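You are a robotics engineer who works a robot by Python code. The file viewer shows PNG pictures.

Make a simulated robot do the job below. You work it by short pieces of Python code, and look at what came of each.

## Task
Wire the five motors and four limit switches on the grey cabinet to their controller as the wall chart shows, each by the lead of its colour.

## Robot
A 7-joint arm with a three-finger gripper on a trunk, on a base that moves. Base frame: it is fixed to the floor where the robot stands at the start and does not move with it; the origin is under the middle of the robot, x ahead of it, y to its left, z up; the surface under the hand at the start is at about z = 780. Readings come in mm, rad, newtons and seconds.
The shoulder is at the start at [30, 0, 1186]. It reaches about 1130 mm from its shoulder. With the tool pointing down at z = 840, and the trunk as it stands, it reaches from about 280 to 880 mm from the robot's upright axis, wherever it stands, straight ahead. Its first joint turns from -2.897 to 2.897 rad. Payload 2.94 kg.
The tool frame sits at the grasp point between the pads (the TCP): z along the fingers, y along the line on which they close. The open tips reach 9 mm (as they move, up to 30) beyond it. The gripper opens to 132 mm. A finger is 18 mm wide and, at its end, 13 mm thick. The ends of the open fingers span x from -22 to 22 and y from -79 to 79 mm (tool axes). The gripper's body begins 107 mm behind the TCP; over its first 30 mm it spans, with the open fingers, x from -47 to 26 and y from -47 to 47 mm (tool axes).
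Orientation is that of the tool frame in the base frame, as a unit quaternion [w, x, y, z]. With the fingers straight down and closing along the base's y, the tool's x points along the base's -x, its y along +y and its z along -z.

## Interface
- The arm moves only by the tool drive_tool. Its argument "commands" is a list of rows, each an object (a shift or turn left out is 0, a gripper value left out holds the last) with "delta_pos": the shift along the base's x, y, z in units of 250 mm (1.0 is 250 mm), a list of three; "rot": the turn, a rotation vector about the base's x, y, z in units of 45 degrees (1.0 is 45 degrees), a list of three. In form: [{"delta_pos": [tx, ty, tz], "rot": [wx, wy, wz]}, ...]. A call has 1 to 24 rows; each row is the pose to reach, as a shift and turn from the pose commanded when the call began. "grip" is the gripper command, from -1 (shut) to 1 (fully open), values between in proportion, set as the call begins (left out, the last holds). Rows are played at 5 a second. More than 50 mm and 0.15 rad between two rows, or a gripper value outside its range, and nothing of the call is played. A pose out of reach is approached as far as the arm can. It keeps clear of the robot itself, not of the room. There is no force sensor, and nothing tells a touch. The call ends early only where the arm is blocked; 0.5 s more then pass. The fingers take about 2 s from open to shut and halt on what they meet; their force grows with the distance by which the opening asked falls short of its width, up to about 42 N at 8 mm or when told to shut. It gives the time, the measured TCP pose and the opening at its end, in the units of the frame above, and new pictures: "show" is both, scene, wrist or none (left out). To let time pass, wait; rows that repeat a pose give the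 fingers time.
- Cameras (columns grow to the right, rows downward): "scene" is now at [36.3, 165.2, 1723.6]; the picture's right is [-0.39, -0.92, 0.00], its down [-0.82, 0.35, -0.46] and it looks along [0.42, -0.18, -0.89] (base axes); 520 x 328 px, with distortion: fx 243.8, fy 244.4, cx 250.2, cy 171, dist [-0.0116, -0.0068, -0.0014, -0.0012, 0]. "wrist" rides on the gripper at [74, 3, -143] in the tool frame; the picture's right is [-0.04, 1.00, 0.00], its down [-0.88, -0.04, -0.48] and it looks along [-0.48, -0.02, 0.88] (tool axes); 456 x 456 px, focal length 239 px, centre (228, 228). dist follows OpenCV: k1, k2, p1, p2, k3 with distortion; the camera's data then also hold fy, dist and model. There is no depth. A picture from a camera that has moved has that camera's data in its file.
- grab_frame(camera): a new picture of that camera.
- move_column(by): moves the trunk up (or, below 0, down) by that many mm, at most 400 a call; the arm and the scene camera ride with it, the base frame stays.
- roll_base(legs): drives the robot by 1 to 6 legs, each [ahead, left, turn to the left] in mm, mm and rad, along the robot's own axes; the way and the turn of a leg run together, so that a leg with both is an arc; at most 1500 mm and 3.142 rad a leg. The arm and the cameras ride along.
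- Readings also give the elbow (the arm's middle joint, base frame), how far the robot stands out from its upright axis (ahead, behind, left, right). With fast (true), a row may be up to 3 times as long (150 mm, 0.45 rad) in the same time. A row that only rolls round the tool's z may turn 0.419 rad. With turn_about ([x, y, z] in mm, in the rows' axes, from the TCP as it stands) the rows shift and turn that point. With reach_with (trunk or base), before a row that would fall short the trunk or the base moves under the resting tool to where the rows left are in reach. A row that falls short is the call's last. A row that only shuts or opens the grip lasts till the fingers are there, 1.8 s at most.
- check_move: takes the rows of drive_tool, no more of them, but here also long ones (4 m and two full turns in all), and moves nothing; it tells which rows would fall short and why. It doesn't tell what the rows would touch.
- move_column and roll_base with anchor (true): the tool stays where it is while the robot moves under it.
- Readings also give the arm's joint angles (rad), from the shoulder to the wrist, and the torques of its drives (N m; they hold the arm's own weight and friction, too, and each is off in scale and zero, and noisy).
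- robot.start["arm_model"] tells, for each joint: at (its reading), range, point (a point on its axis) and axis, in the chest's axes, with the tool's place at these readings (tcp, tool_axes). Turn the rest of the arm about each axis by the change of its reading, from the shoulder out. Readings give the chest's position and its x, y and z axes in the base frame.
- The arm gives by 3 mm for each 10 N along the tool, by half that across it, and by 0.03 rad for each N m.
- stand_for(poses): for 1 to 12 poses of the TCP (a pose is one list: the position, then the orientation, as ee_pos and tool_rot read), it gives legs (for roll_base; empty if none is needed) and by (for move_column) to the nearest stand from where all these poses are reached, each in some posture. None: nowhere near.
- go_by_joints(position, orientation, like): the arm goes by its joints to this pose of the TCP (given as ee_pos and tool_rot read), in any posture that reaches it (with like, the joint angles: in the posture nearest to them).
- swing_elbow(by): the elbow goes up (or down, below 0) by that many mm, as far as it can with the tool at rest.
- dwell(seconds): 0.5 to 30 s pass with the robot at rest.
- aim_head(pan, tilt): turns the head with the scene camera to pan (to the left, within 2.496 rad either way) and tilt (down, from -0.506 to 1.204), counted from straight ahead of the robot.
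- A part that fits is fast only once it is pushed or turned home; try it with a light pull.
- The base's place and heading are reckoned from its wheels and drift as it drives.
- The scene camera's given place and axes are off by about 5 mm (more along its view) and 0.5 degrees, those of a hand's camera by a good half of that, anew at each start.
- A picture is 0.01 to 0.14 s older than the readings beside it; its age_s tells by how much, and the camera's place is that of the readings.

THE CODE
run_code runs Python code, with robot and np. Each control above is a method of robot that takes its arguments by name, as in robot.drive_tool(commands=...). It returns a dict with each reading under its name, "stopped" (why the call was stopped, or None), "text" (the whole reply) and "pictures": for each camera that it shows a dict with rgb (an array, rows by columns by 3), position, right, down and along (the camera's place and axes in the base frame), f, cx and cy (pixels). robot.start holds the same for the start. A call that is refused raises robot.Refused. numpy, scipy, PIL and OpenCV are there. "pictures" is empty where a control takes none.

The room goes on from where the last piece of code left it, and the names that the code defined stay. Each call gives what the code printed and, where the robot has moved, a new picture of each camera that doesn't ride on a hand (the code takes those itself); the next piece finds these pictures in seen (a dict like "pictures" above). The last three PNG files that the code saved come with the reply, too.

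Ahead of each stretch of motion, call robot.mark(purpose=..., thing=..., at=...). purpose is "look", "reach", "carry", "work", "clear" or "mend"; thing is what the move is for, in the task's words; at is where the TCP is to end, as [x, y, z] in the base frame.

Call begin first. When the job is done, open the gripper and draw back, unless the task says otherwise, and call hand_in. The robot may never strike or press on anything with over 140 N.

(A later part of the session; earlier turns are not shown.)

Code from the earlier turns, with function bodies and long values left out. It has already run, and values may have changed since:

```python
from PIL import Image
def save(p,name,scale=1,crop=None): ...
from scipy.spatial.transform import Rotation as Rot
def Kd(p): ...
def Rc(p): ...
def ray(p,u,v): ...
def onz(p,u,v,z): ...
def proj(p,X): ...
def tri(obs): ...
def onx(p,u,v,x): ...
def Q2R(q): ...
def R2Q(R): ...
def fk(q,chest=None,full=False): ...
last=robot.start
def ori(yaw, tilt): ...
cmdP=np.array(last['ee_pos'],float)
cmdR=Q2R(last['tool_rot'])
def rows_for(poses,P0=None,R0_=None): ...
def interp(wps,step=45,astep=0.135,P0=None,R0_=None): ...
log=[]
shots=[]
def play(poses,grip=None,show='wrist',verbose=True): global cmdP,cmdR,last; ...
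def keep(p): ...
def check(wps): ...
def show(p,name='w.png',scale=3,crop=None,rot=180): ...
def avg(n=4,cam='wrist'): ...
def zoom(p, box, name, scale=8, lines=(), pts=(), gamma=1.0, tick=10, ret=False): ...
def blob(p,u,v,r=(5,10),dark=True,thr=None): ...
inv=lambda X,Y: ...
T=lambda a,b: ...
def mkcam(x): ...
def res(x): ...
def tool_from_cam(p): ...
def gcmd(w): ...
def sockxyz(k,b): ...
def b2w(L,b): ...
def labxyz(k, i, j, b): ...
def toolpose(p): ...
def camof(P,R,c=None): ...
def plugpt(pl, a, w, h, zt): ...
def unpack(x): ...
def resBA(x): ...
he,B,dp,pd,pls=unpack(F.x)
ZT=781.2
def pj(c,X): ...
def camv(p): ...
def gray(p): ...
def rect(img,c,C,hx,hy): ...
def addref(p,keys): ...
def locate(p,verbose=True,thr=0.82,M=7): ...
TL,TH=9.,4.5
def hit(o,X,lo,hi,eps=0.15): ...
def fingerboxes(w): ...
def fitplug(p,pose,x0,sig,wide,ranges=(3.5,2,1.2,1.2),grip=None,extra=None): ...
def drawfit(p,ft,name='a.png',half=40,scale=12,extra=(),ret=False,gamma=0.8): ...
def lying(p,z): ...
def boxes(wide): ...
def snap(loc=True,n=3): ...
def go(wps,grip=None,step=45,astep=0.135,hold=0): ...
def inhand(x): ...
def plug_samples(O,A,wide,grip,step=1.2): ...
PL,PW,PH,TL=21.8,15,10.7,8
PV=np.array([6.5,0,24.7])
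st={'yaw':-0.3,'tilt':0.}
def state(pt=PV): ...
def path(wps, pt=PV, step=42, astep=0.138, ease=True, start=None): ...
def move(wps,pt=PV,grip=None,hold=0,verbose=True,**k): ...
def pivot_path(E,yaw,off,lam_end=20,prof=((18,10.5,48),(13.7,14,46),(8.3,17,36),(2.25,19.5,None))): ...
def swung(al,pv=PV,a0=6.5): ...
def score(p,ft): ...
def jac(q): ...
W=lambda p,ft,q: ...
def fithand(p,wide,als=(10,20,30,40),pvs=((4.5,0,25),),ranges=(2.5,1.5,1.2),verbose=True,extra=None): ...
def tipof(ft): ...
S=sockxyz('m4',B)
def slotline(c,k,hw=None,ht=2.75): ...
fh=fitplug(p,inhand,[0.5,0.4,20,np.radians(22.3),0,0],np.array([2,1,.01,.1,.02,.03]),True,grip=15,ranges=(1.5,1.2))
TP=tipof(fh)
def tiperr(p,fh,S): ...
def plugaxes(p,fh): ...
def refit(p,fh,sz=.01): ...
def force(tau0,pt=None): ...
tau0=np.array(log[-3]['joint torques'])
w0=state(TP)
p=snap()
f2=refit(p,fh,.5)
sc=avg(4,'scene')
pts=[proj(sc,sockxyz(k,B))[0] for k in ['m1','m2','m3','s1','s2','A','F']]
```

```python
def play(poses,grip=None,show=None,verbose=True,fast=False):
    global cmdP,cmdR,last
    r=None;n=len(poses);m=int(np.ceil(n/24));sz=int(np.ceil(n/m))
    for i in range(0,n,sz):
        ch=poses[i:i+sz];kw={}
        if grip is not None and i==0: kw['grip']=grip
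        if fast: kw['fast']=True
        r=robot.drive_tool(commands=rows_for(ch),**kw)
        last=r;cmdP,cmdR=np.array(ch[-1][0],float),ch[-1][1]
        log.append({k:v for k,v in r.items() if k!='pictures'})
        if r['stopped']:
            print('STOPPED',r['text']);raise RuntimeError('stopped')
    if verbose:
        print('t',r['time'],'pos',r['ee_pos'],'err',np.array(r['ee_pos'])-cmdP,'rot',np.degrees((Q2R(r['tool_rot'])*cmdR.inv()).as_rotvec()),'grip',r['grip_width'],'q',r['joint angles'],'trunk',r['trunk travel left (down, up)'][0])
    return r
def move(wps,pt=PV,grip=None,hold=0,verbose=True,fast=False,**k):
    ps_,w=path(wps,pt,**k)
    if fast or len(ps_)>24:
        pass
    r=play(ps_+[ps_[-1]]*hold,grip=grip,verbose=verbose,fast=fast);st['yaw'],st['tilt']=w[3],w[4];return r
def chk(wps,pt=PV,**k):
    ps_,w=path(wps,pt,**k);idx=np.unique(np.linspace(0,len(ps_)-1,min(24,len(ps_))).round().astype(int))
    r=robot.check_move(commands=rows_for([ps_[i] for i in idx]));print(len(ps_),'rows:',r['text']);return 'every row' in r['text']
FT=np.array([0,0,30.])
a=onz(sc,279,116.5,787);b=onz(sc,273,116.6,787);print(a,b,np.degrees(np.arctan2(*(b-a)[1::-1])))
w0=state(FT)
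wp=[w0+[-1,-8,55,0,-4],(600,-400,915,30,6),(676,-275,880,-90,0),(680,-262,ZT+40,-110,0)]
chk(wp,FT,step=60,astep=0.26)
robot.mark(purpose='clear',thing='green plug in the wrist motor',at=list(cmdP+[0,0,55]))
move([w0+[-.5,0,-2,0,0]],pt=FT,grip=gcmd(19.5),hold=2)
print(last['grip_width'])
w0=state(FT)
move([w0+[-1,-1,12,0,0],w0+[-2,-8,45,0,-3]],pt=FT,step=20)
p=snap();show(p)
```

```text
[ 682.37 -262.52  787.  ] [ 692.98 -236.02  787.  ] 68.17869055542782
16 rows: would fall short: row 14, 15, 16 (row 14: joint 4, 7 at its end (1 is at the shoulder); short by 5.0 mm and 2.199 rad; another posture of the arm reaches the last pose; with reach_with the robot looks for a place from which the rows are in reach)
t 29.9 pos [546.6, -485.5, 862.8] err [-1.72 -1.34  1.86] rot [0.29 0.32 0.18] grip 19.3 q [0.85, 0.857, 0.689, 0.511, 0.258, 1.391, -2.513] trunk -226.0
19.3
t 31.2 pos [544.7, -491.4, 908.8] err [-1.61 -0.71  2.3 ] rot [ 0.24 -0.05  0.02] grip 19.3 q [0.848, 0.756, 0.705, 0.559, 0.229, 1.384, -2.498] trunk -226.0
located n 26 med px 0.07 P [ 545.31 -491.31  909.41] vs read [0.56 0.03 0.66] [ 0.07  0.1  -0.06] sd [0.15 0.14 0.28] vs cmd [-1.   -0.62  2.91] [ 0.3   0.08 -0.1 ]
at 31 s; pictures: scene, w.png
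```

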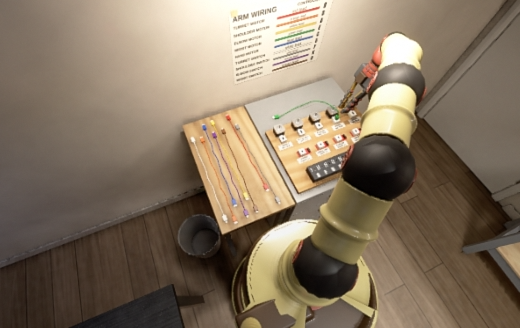

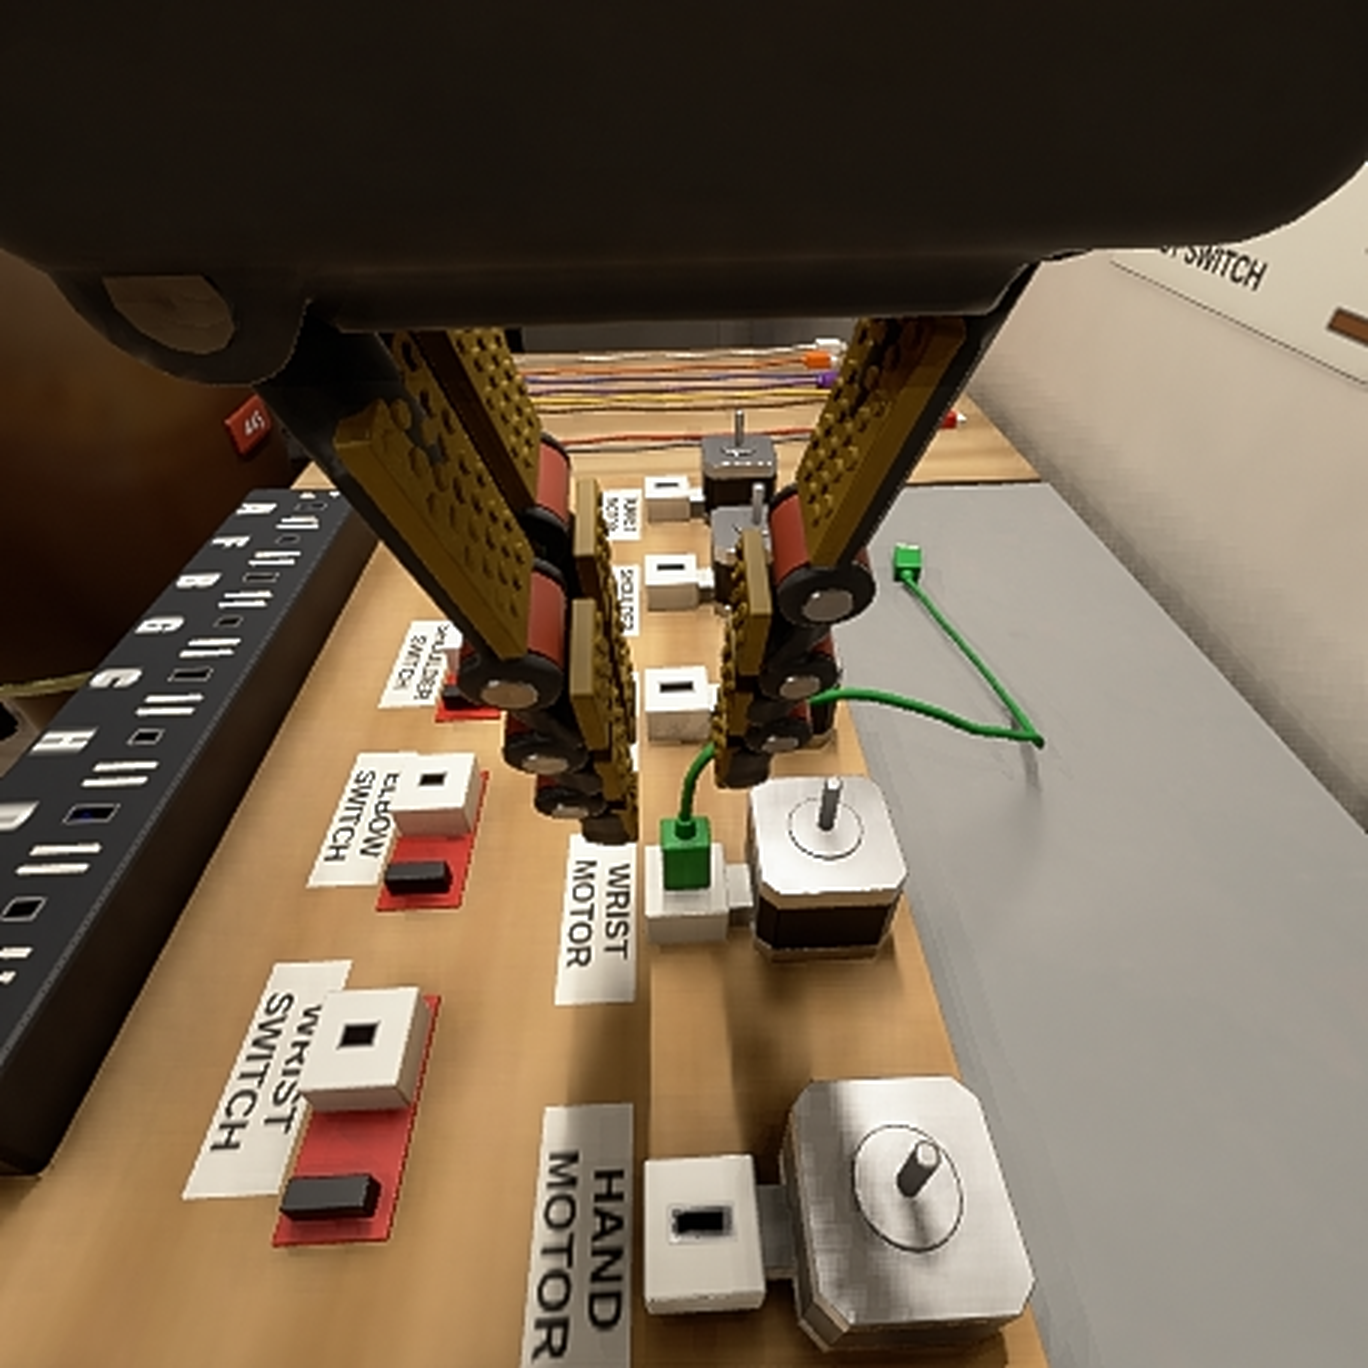

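```python
def seated(p,k,wide,x0=(0,0,0,0,0),sig=(.3,.2,2,.03,.03),draw=None):
    S=sockxyz(k,B);Rm=p['Rv'].as_matrix()
    def pose(x):
        A=(Rot.from_rotvec([x[3],x[4],B[3]]).as_matrix())@np.array([[0,0,-1],[1,0,0],[0,-1,0.]]).T
        return Rm.T@(S+x[:3]-A[:,0]*PL-p['Pv']),Rm.T@A
    global boxes
    ob=boxes;boxes=lambda w:ob(w)[:1]
    try: g=fitplug(p,pose,x0,np.array(sig),wide,ranges=(2,1.3,1.))
    finally: boxes=ob
    print(k,'seat offset',g['x'][:3],'tilt',np.degrees(g['x'][3:]),'sd',g['sd'][:3],'rms %.2f'%g['rms'])
    if draw: drawfit(p,g,draw,half=28,scale=14)
    return g
g=seated(p,'m4',True,draw='b.png')
addref(p,['bm3','bs3','bs4'][:2])
def rows_for(poses,P0=None,R0_=None):
    P0=cmdP if P0 is None else P0;R0_=cmdR if R0_ is None else R0_;out=[];prev=np.zeros(3)
    for P,R in poses:
        v=(R*R0_.inv()).as_rotvec();n=np.linalg.norm(v)
        if n>1e-6:
            v2=v-2*np.pi*v/n
            if np.linalg.norm(v2-prev)<np.linalg.norm(v-prev): v=v2
        prev=v;out.append({'delta_pos':((np.array(P)-P0)/250).tolist(),'rot':(v/(np.pi/4)).tolist()})
    return out
wp=[(575,-440,925,45,10),(668,-290,890,-85,0),(682,-262,ZT+38,-112,0)]
if chk(wp,FT,step=60,astep=0.26):
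    robot.mark(purpose='reach',thing='green lead, second plug',at=[682,-262,812])
    move(wp,FT,step=60,astep=0.26,fast=True,grip=gcmd(25))
    p=snap();show(p)
```

```text
m4 seat offset [0.27 0.01 0.14] tilt [-1.62  0.12] sd [0.17 0.2  0.47] rms 0.20
15 rows: every row is in reach
t 34.6 pos [680.6, -260.4, 851.8] err [-1.4  1.6  2.6] rot [-0.35  0.32 -0.17] grip 25.3 q [0.38, 0.555, 0.843, 0.845, -0.007, 0.894, 1.581] trunk -226.0
located n 2 med px 0.05 P [ 679.94 -259.91  851.43] vs read [-0.27  0.18 -0.03] [ 0.   -0.   -0.03] sd [0.98 0.76 0.9 ] vs cmd [-2.06  2.09  2.23] [-0.32  0.22 -0.15]
at 35 s; pictures: scene, b.png, w.png
```

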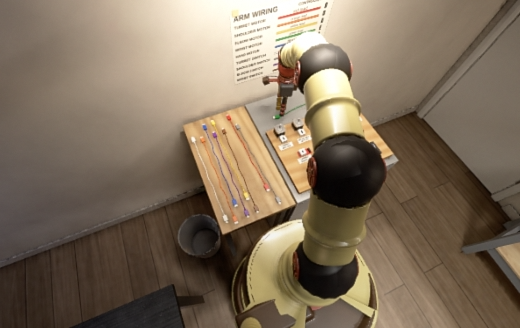

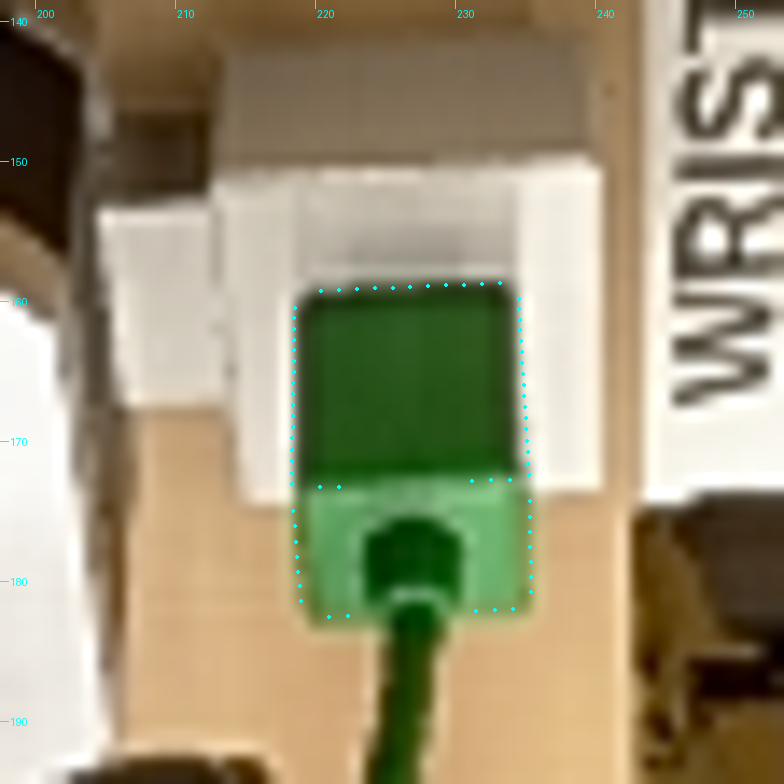

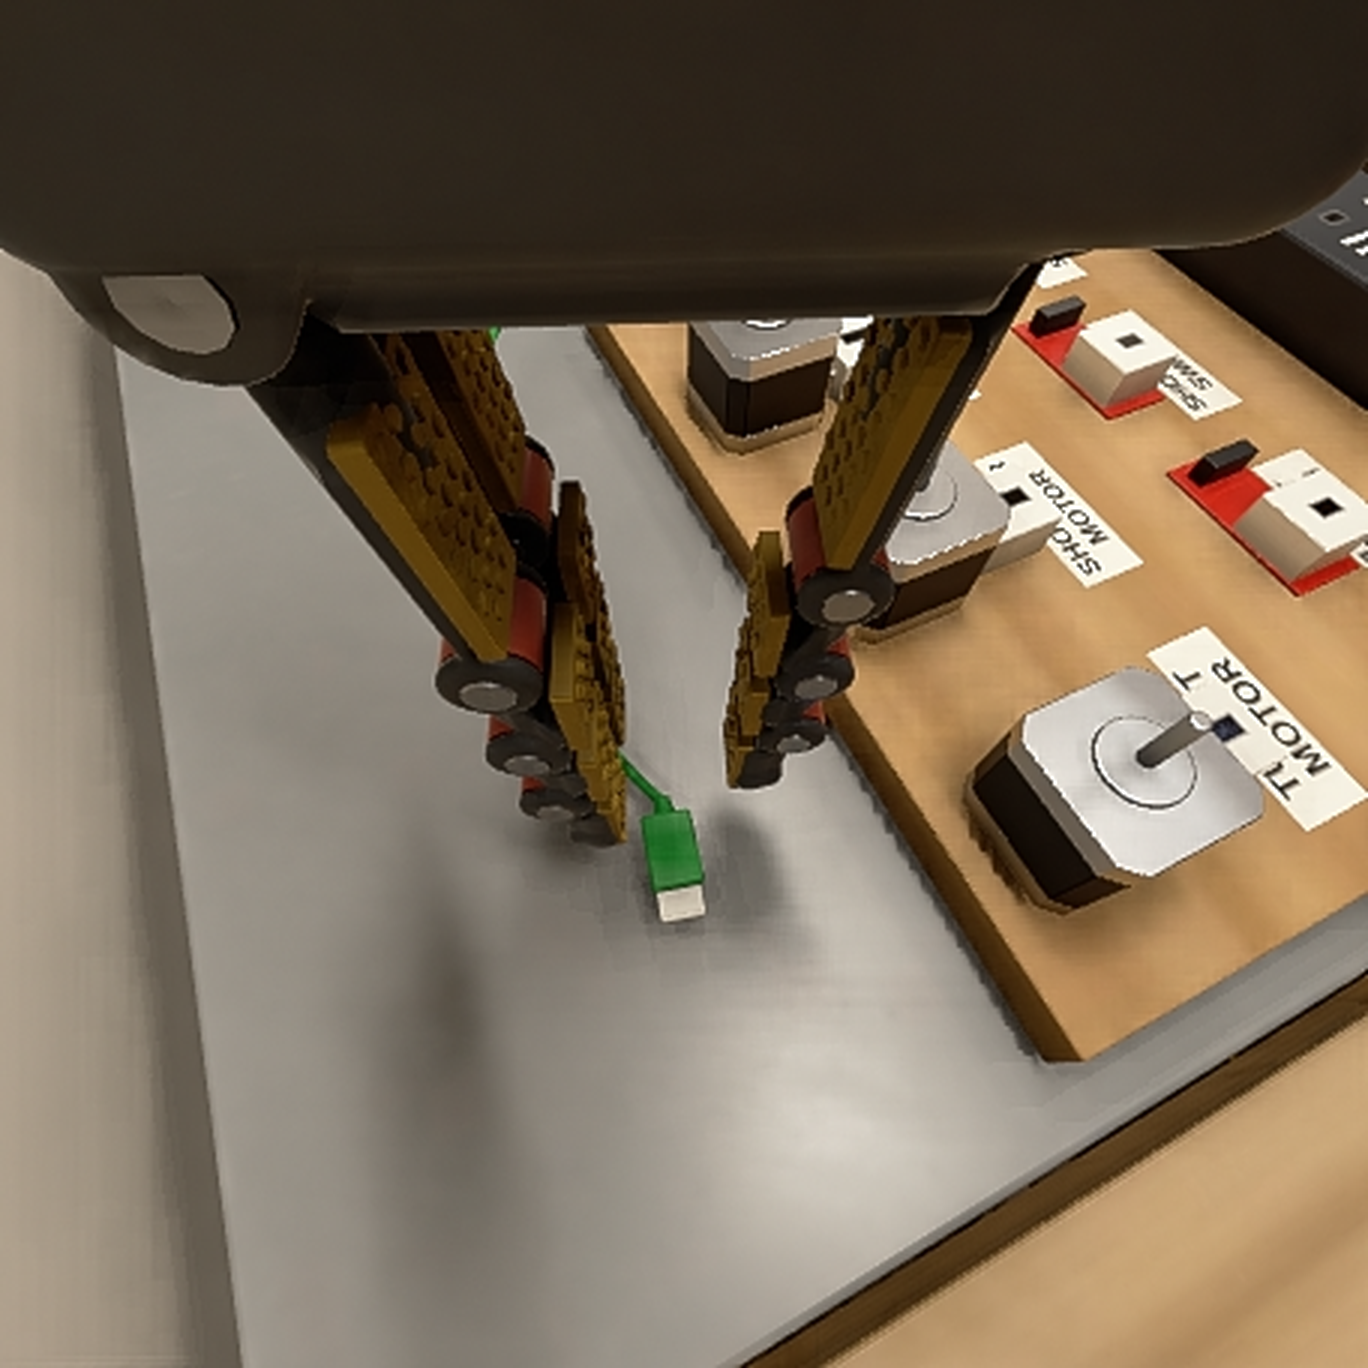

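```python
def findplug(p,rear,front,wide,z=None,name='a.png'):
    z=ZT if z is None else z;c=camv(p)
    a=onz(c,*inv(*rear),z+PH);b=onz(c,*inv(*front),z+PH)
    g=fitplug(p,lying(p,z),[a[0],a[1],np.arctan2(*(b-a)[1::-1]),0],np.array([3,3,.15,.7]),wide)
    print('plug rear',g['x'][:2],'heading %.1f'%np.degrees(g['x'][2]),'dz %.1f'%g['x'][3],'rms %.2f'%g['rms']);drawfit(p,g,name,half=40,scale=9);return g
def near(a,ref): return a+360*np.round((ref-a)/360)
def descend(p,g,s_rear=2.,side=0.,h=1.2,z=None,grip=None):
    z=ZT if z is None else z
    hd=g['x'][2];a=np.array([np.cos(hd),np.sin(hd),0]);yaw=near(np.degrees(hd)-180,st['yaw'])
    ty=ori(yaw,0).apply([0,1,0])
    tgt=np.r_[g['x'][:2],z+h]-a*s_rear+ty*side
    off=p['Pv']+p['Rv'].apply(FT)-(p['cmdP']+p['cmdR'].apply(FT))
    t=tgt-off;up=min(16,(state(FT)[2]-t[2])*.6)
    move([list(t+[0,0,up])+[yaw,0],list(t)+[yaw,0]],pt=FT,step=16,grip=grip)
    q=snap();g2=fitplug(q,lying(q,z),list(g['x'][:3])+[0],np.array([2.5,2.5,.06,.7]),g['wide'])
    print('in tool',g2['O'],'yaw err %.1f'%(near(np.degrees(g2['x'][2])-180,st['yaw'])-st['yaw']),'rms %.2f'%g2['rms'],'tip height %.1f'%((q['Pv']+q['Rv'].apply(FT))[2]-z),last['joint torques'])
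    drawfit(q,g2,'b.png',half=45,scale=9);return q,g2
g=findplug(p,(667,812),(677,884),True)
p,g=descend(p,g,side=2.)
```

```text
plug rear [ 684.65 -257.81] heading 76.2 dz -0.1 rms 0.28
t 35.8 pos [686.8, -262.1, 811.6] err [-1.49  0.05  1.43] rot [-0.21  0.27  0.08] grip 25.3 q [0.379, 0.644, 0.831, 0.803, -0.005, 0.864, 1.435] trunk -226.0
no board patches; P [ 686.92 -261.92  811.44] vs cmd [-1.37  0.22  1.28]
in tool [ 2.13 -2.6  25.52] yaw err -0.3 rms 0.39 tip height 0.2 [-0.88, -37.15, -25.62, -10.5, 0.03, 0.04, 0.02]
at 36 s; pictures: scene, a.png, b.png
```

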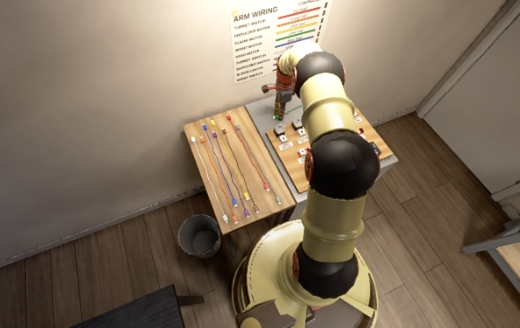

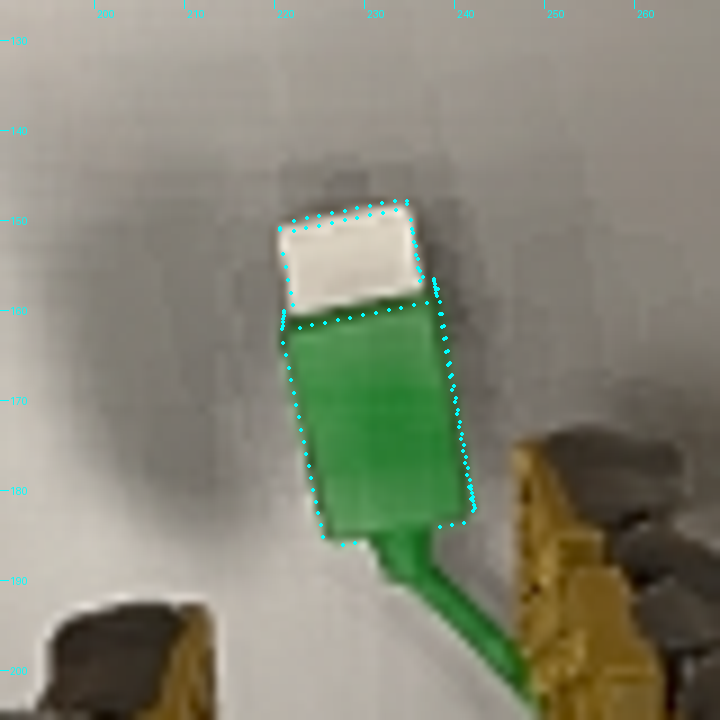

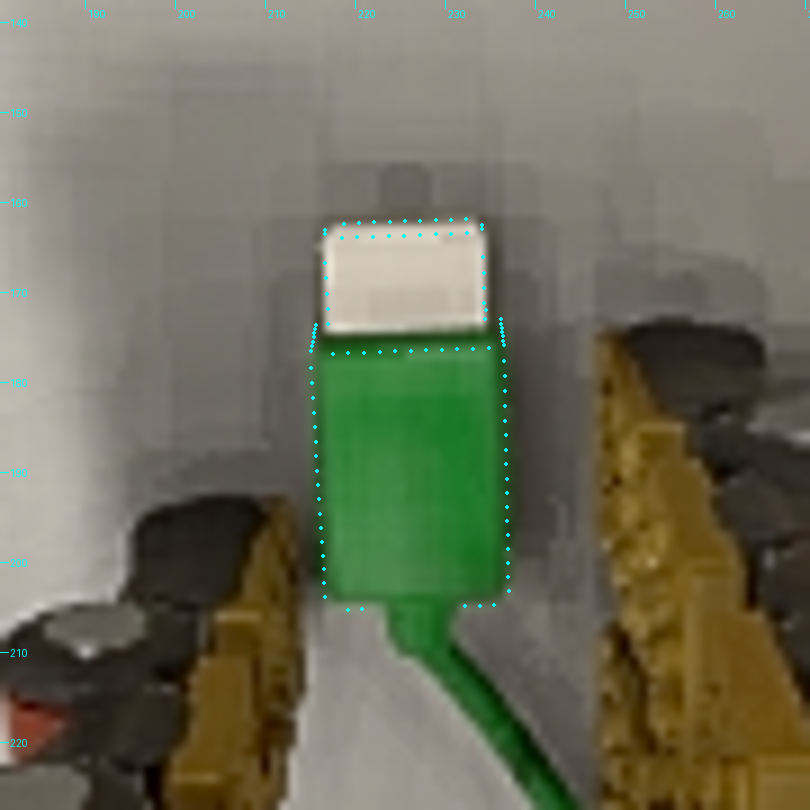

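```python
def grasp(g,s_rear=2.,dz=0.4):
    d=cmdR.apply([np.clip(g['O'][0]-s_rear,-3,3)*(abs(g['O'][0]-s_rear)>.7),g['O'][1],0])+[0,0,dz]
    move([state(FT)+np.r_[d,0,0]],pt=FT,grip=gcmd(10.5),hold=4)
def flat(p,wide,s=2.,name='a.png'):
    fh=fitplug(p,inhand,[s,0.2,24.5,np.pi/2,0,0],np.array([1.5,1,.7,.04,.02,.03]),wide,grip=15)
    print('in hand',fh['x'][:3],'%.1f'%np.degrees(fh['x'][3]),'rms %.2f'%fh['rms']);drawfit(p,fh,name,half=45,scale=9);return fh
grasp(g)
assert 13<last['grip_width']<17
E=b2w((-10,-160,B[7]),B);print(E)
w0=state()
wp=[w0+[0,0,35,0,0],(640,-290,945,-100,5),(500,-400,1015,-93,20),(385,-540,950,-90,38),(E[0],E[1]-26,E[2]+38,-90,47),(E[0],E[1]-26,E[2]+9,-90,48)]
if chk(wp):
    robot.mark(purpose='carry',thing='green lead, second plug to the controller',at=[347,-558,870])
    move(wp)
    p=snap();show(p);fh=flat(p,True)
    print('pivot at',p['Pv']+p['Rv'].apply(PV)-E)
```

```text
t 37.1 pos [684.1, -261.1, 812.0] err [-1.66  0.43  1.43] rot [-0.16  0.02  0.15] grip 15.3 q [0.38, 0.63, 0.84, 0.813, -0.003, 0.85, 1.433] trunk -226.0
[ 347.34 -547.87  837.28]
18 rows: every row is in reach
t 41.2 pos [343.2, -559.9, 868.5] err [-4.14 -0.04  0.86] rot [ 0.02  0.07 -0.03] grip 15.3 q [0.857, -0.094, 1.606, 1.021, -1.731, 0.515, 2.281] trunk -226.0
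located n 8 med px 0.12 P [ 345.16 -560.29  869.09] vs read [ 1.77 -0.48 -0.01] [-0.04 -0.04  0.04] sd [0.09 0.14 0.15] vs cmd [-2.18 -0.43  1.45] [-0.01  0.04  0.03]
in hand [ 3.33  0.01 24.75] 88.4 rms 0.24
pivot at [ -2.19 -26.43  10.46]
at 41 s; pictures: scene, w.png, a.png
```

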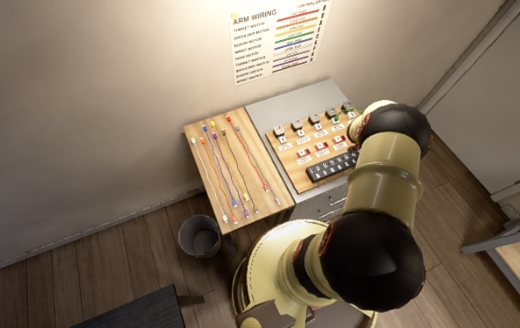

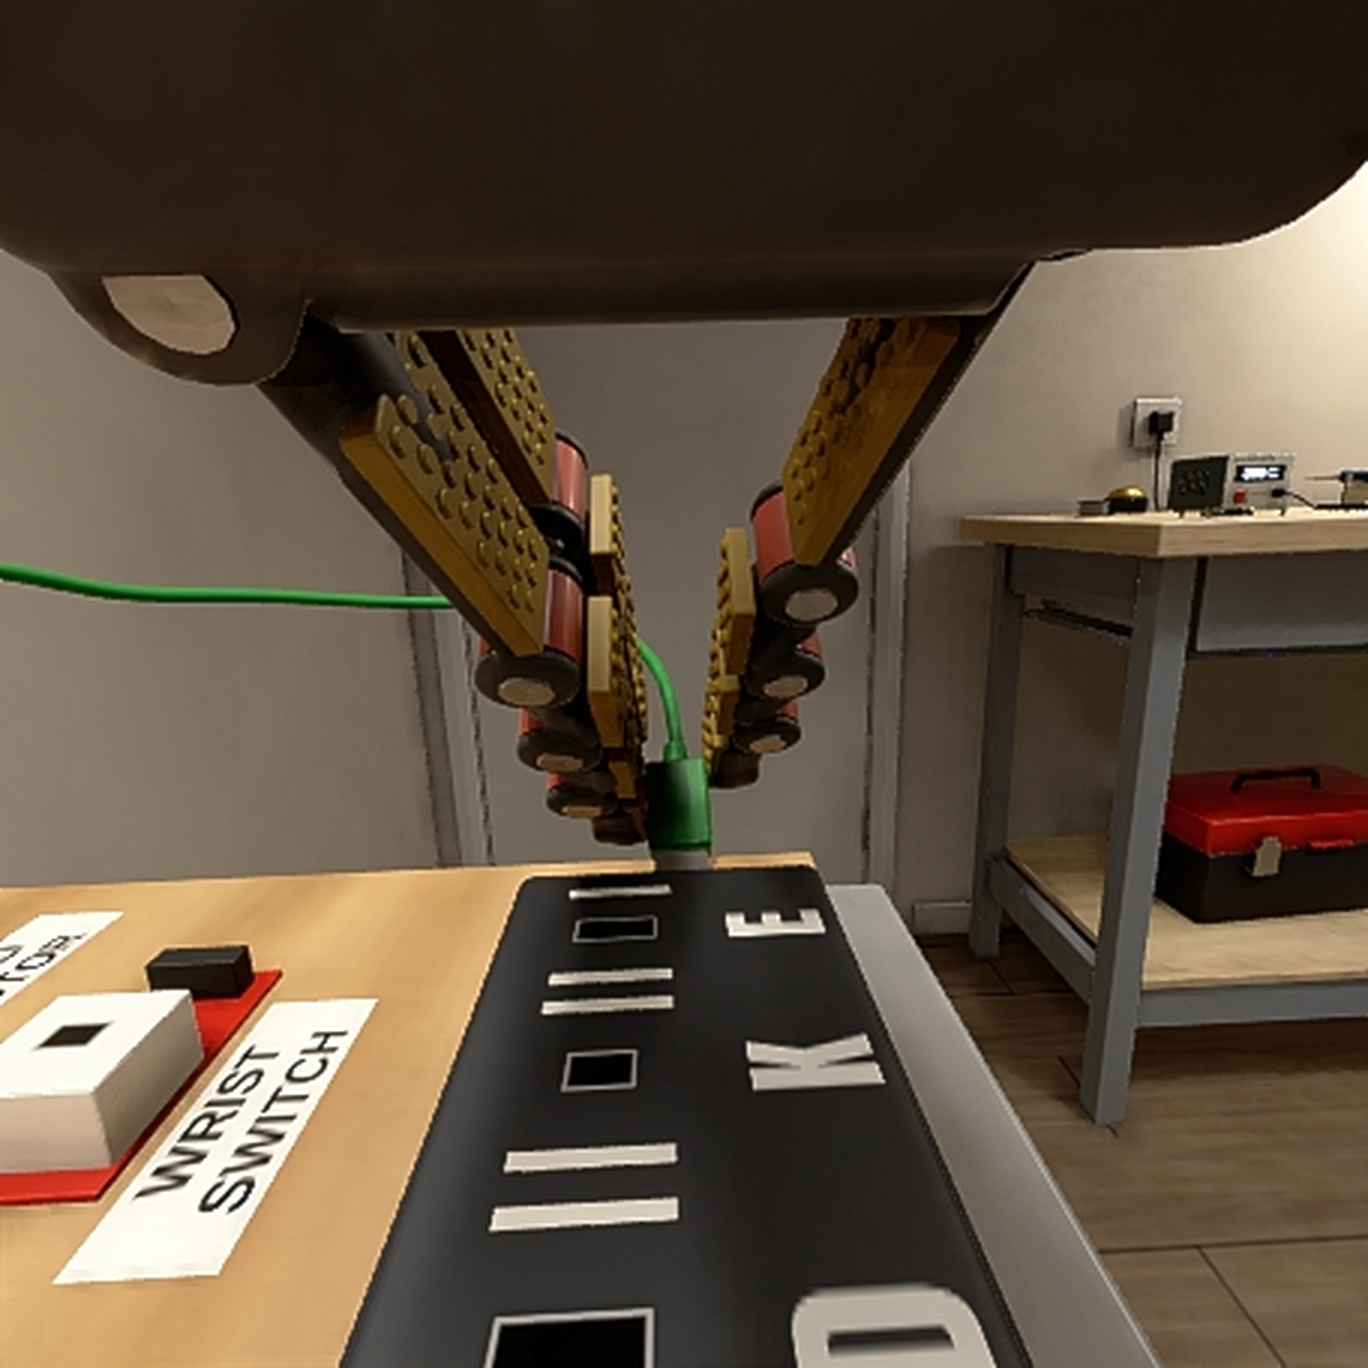

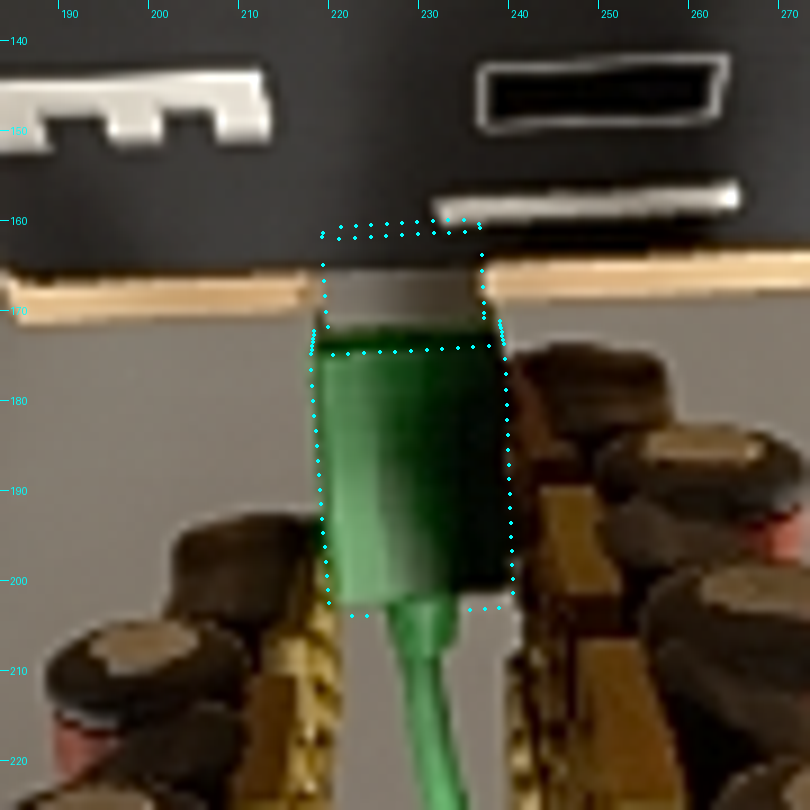

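```python
def swivel(p,E,yaw,s,wide,dend=-3.2):
    off=p['Pv']-p['cmdP'];b=np.array([np.cos(np.radians(yaw)),np.sin(np.radians(yaw)),0])
    off=b*(off@b)+[0,0,off[2]];k=s-2
    prof=((20+.65*k,10.5+.7*k,48),(11.5+.5*k,13.5+.85*k,46),(4.5+.25*k,16.5+.9*k,36),(dend,19+k*.9,20))
    move(pivot_path(E,yaw,off,prof=prof),step=4.5,astep=0.06)
    q=snap();a0=6.5-s
    fh=fithand2(q,wide,s);drawfit(q,fh,half=30,scale=14)
    r_=[W(q,fh,(a,0,TH/2))-E for a in (PL,PL+TL)];print('tongue top root/tip (back,up)',[(round(x@b,1),round(x[2],1)) for x in r_])
    return q,fh
def fithand2(p,wide,s=2.,als=(10,17,24,31,38),verbose=True):
    best=None
    for al in als:
      for dx in (0,2):
        x0=swung(al,np.array([3.5+.5*s+dx-1,0,25.5]),6.3-s*.8)
        g=fitplug(p,inhand,x0,np.array([2.5,1,.8,.2,.02,.03]),wide,grip=15,ranges=(2.5,1.5,1.2));sc=score(p,g);g['sc']=np.sqrt(np.minimum(sc[:3],.4)).sum()-g['rms']*.3;g['scv']=sc
        if best is None or g['sc']>best['sc']: best=g
    print('in hand',best['x'][:3],'alpha %.1f'%np.degrees(best['x'][3]),'rms %.2f'%best['rms'],best['scv']);return best
robot.mark(purpose='work',thing='green lead, second plug: swivel it upright against the controller end',at=[347,-545,884])
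p,fh=swivel(p,E,-90,4.4,True);pc_=p
```

```text
t 43.8 pos [346.7, -543.0, 884.2] err [-0.64 -1.1   1.78] rot [-0.54 -0.01 -0.08] grip 15.3 q [0.956, 0.363, 0.73, 1.511, -0.724, 0.312, 1.286] trunk -234.0
located n 12 med px 0.05 P [ 347.35 -543.29  884.77] vs read [ 0.55 -0.25  0.85] [-0.03 -0.04 -0.05] sd [0.09 0.12 0.21] vs cmd [ 0.02 -1.39  2.35] [-0.53 -0.06 -0.15]
in hand [ 5.23 -0.28 22.72] alpha 12.3 rms 0.36 [0.78 0.18 0.15 0.2 ]
tongue top root/tip (back,up) [(np.float64(-0.6), np.float64(2.5)), (np.float64(0.5), np.float64(-5.4))]
at 44 s; pictures: scene, a.png
```

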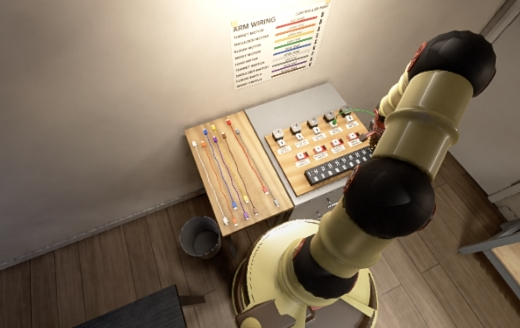

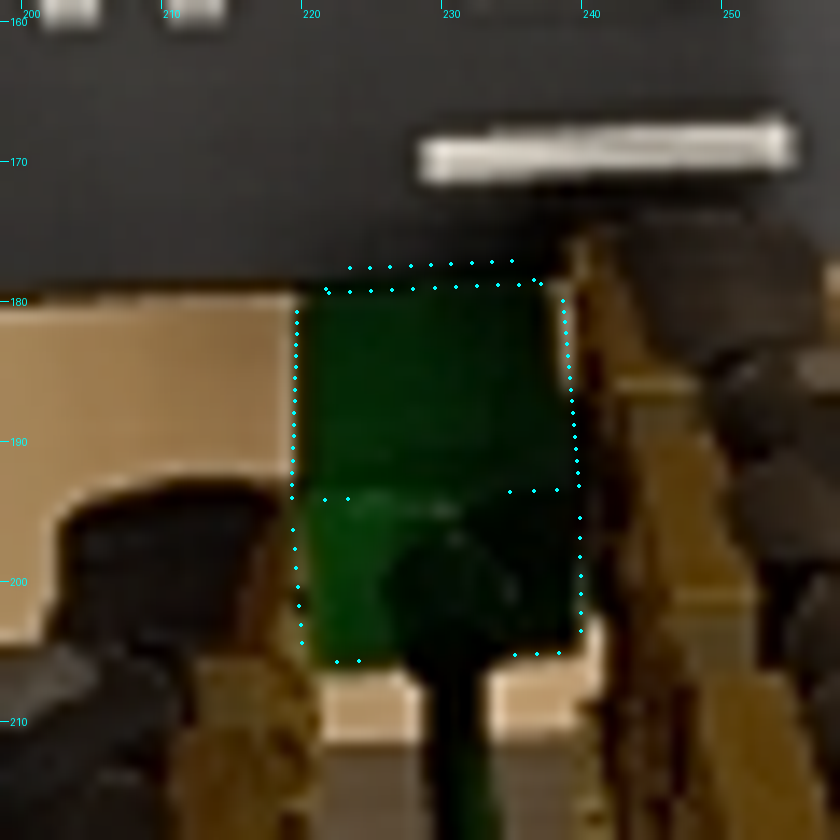

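```python
def report(p,fh,k,name='a.png',half=30,scale=14,gamma=0.6):
    S=sockxyz(k,B);e=tiperr(p,fh,S);ax=plugaxes(p,fh)
    print(k,'tip err',e,'axis tilt',ax[1],'yaw %.1f'%ax[3]);drawfit(p,fh,name,half=half,scale=scale,extra=[slotline(camv(p),k)],gamma=gamma);return e
TP=tipof(fh);lam=np.degrees(fh['x'][3]);S=sockxyz('E',B)
robot.mark(purpose='carry',thing='green lead, second plug to port E',at=[357,-515,895])
w0=state(TP)
move([w0+[0,-6,6,0,-1],(S[0]-5,S[1]-18,S[2]+12,-90,lam+2),(S[0],S[1],S[2]+5,-89.9,lam)],pt=TP,step=14,astep=.08)
p=snap()
f2=fitplug(p,inhand,fh['x'],np.array([1.5,1,.01,.1,.02,.03]),True,grip=15,ranges=(2,1.3,1.2));print(f2['x'],np.degrees(f2['x'][3]),f2['rms'])
report(p,f2,'E')
print([(W(pc_,f2,(a,0,TH/2))-E)[1:] for a in (PL,PL+TL)])
```

```text
t 45.2 pos [356.4, -525.1, 897.8] err [-1.16 -0.97  2.4 ] rot [-0.23 -0.   -0.1 ] grip 15.3 q [0.962, 0.447, 0.541, 1.58, -0.316, 0.41, 0.89] trunk -261.0
located n 16 med px 0.06 P [ 357.21 -525.2   898.  ] vs read [ 1.51 -0.31  0.43] [-0.04  0.01 -0.07] sd [0.1  0.12 0.2 ] vs cmd [-0.35 -1.07  2.6 ] [-0.2   0.02 -0.24]
[ 4.94 -0.36 22.72  0.26  0.   -0.  ] 15.155320863318002 0.32707942741219737
E tip err [-0.43 -0.04  7.7 ] axis tilt [0.03 2.68] yaw -0.3
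[array([1.44, 2.56]), array([ 0.69, -5.4 ])]
at 45 s; pictures: scene, a.png
```

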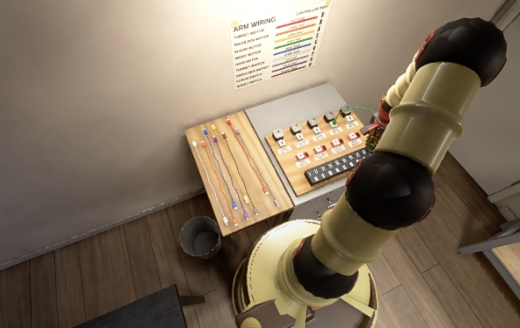

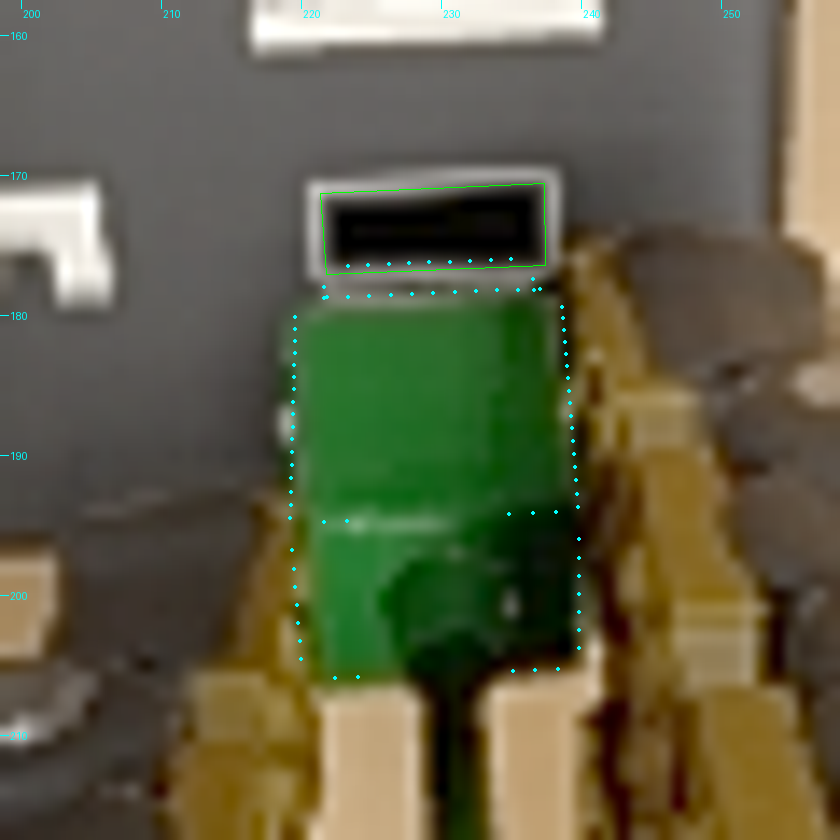

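```python
def approach(p,fh,k,h=1.8,lean=True,tol=1.0):
    global TP
    TP=tipof(fh);S=sockxyz(k,B);e=tiperr(p,fh,S);ax=plugaxes(p,fh);w0=state(TP)
    sg=np.sign(np.sin(np.radians(st['yaw'])))
    dl=-sg*ax[1][1] if lean and abs(ax[1][1])>tol else 0
    dy=-ax[3] if abs(ax[3])>0.6 else 0
    t=np.r_[w0[:3]-e+[0,0,h],w0[3]+dy,w0[4]+dl]
    move([t+[0,0,(w0[2]-t[2])*.45,0,0],t],pt=TP,step=5,astep=.04,ease=False)
    return snap()
fh=f2
p=approach(p,fh,'E');tau0=np.array(last['joint torques'])
f2=refit(p,fh);print(f2['x'],tiperr(p,f2,S));report(p,fh,'E')
```

```text
t 46.2 pos [357.5, -522.7, 891.9] err [-0.48 -1.09  2.39] rot [ 0.08 -0.04  0.23] grip 15.3 q [0.949, 0.424, 0.583, 1.587, -0.431, 0.36, 1.005] trunk -261.0
located n 16 med px 0.06 P [ 356.9  -522.26  892.  ] vs read [0.04 0.05 0.19] [-0.04 -0.02 -0.06] sd [0.09 0.1  0.18] vs cmd [-1.09 -0.65  2.49] [ 0.1  -0.05  0.15]
[ 5.22 -0.31 22.72  0.27  0.   -0.  ] [-0.51  1.16  1.62]
E tip err [-0.67  0.69  1.69] axis tilt [0.09 0.3 ] yaw 0.1
at 46 s; pictures: scene, a.png
```

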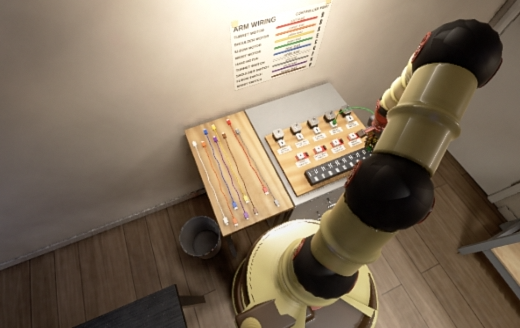

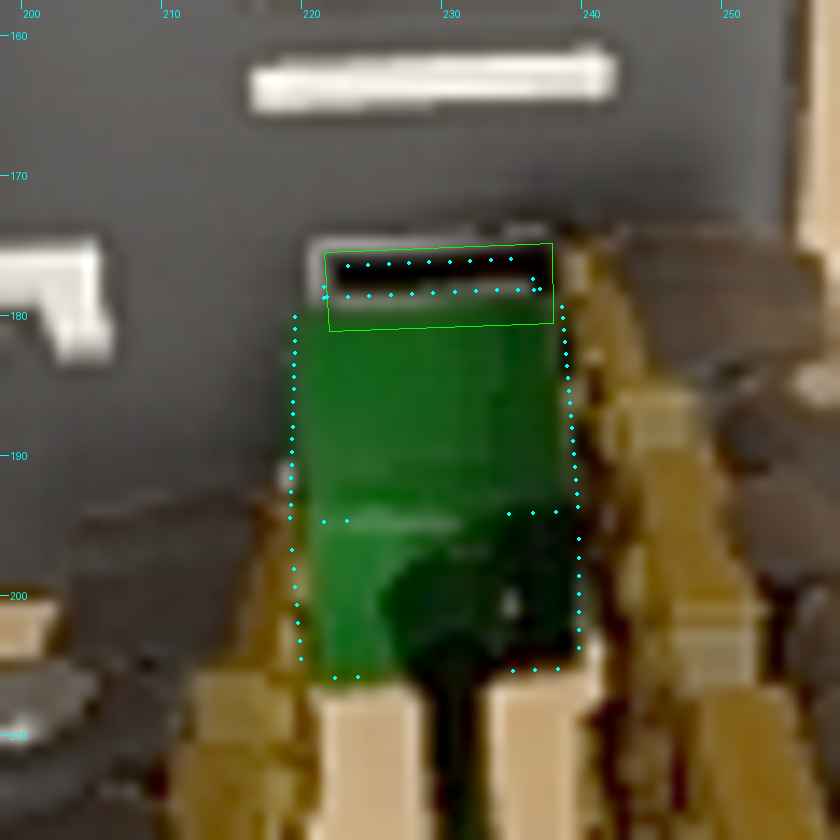

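```python
q=shots[6]
a=zoom(q,(315,170,365,200),'',16,ret=True);b=zoom(shots[7],(310,208,360,238),'',16,ret=True);c_=zoom(shots[7],(0,260,50,290),'',16,ret=True);d_=zoom(p,(212,168,247,188),'',23,ret=True,gamma=.7)
im=Image.new('RGB',(1610,960));im.paste(a,(0,0));im.paste(b,(805,0));im.paste(c_,(0,480));im.paste(d_,(805,480));im.save('a.png')
print(gray(p)[172:183,223:236:2].round())
```

```text
[[ 42.  41.  39.  35.  31.  25.  21.]
 [ 37.  34.  32.  29.  23.  21.  16.]
 [ 31.  30.  23.  33.  36.  15.  46.]
 [110. 107.  91.  80.  59.  40.  27.]
 [ 17.  17.  13.  11.   4.   1.   0.]
 [  0.   0.   0.   0.   1.   2.   3.]
 [  8.   5.   6.  21.  32.  45.  48.]
 [ 63.  62.  58.  48.  29.  22.  12.]
 [ 26.  26.  24.  23.  17.  13.   9.]
 [ 22.  22.  21.  22.  19.  16.   9.]
 [ 22.  23.  23.  23.  18.  16.  10.]]
at 46 s; pictures: a.png
```

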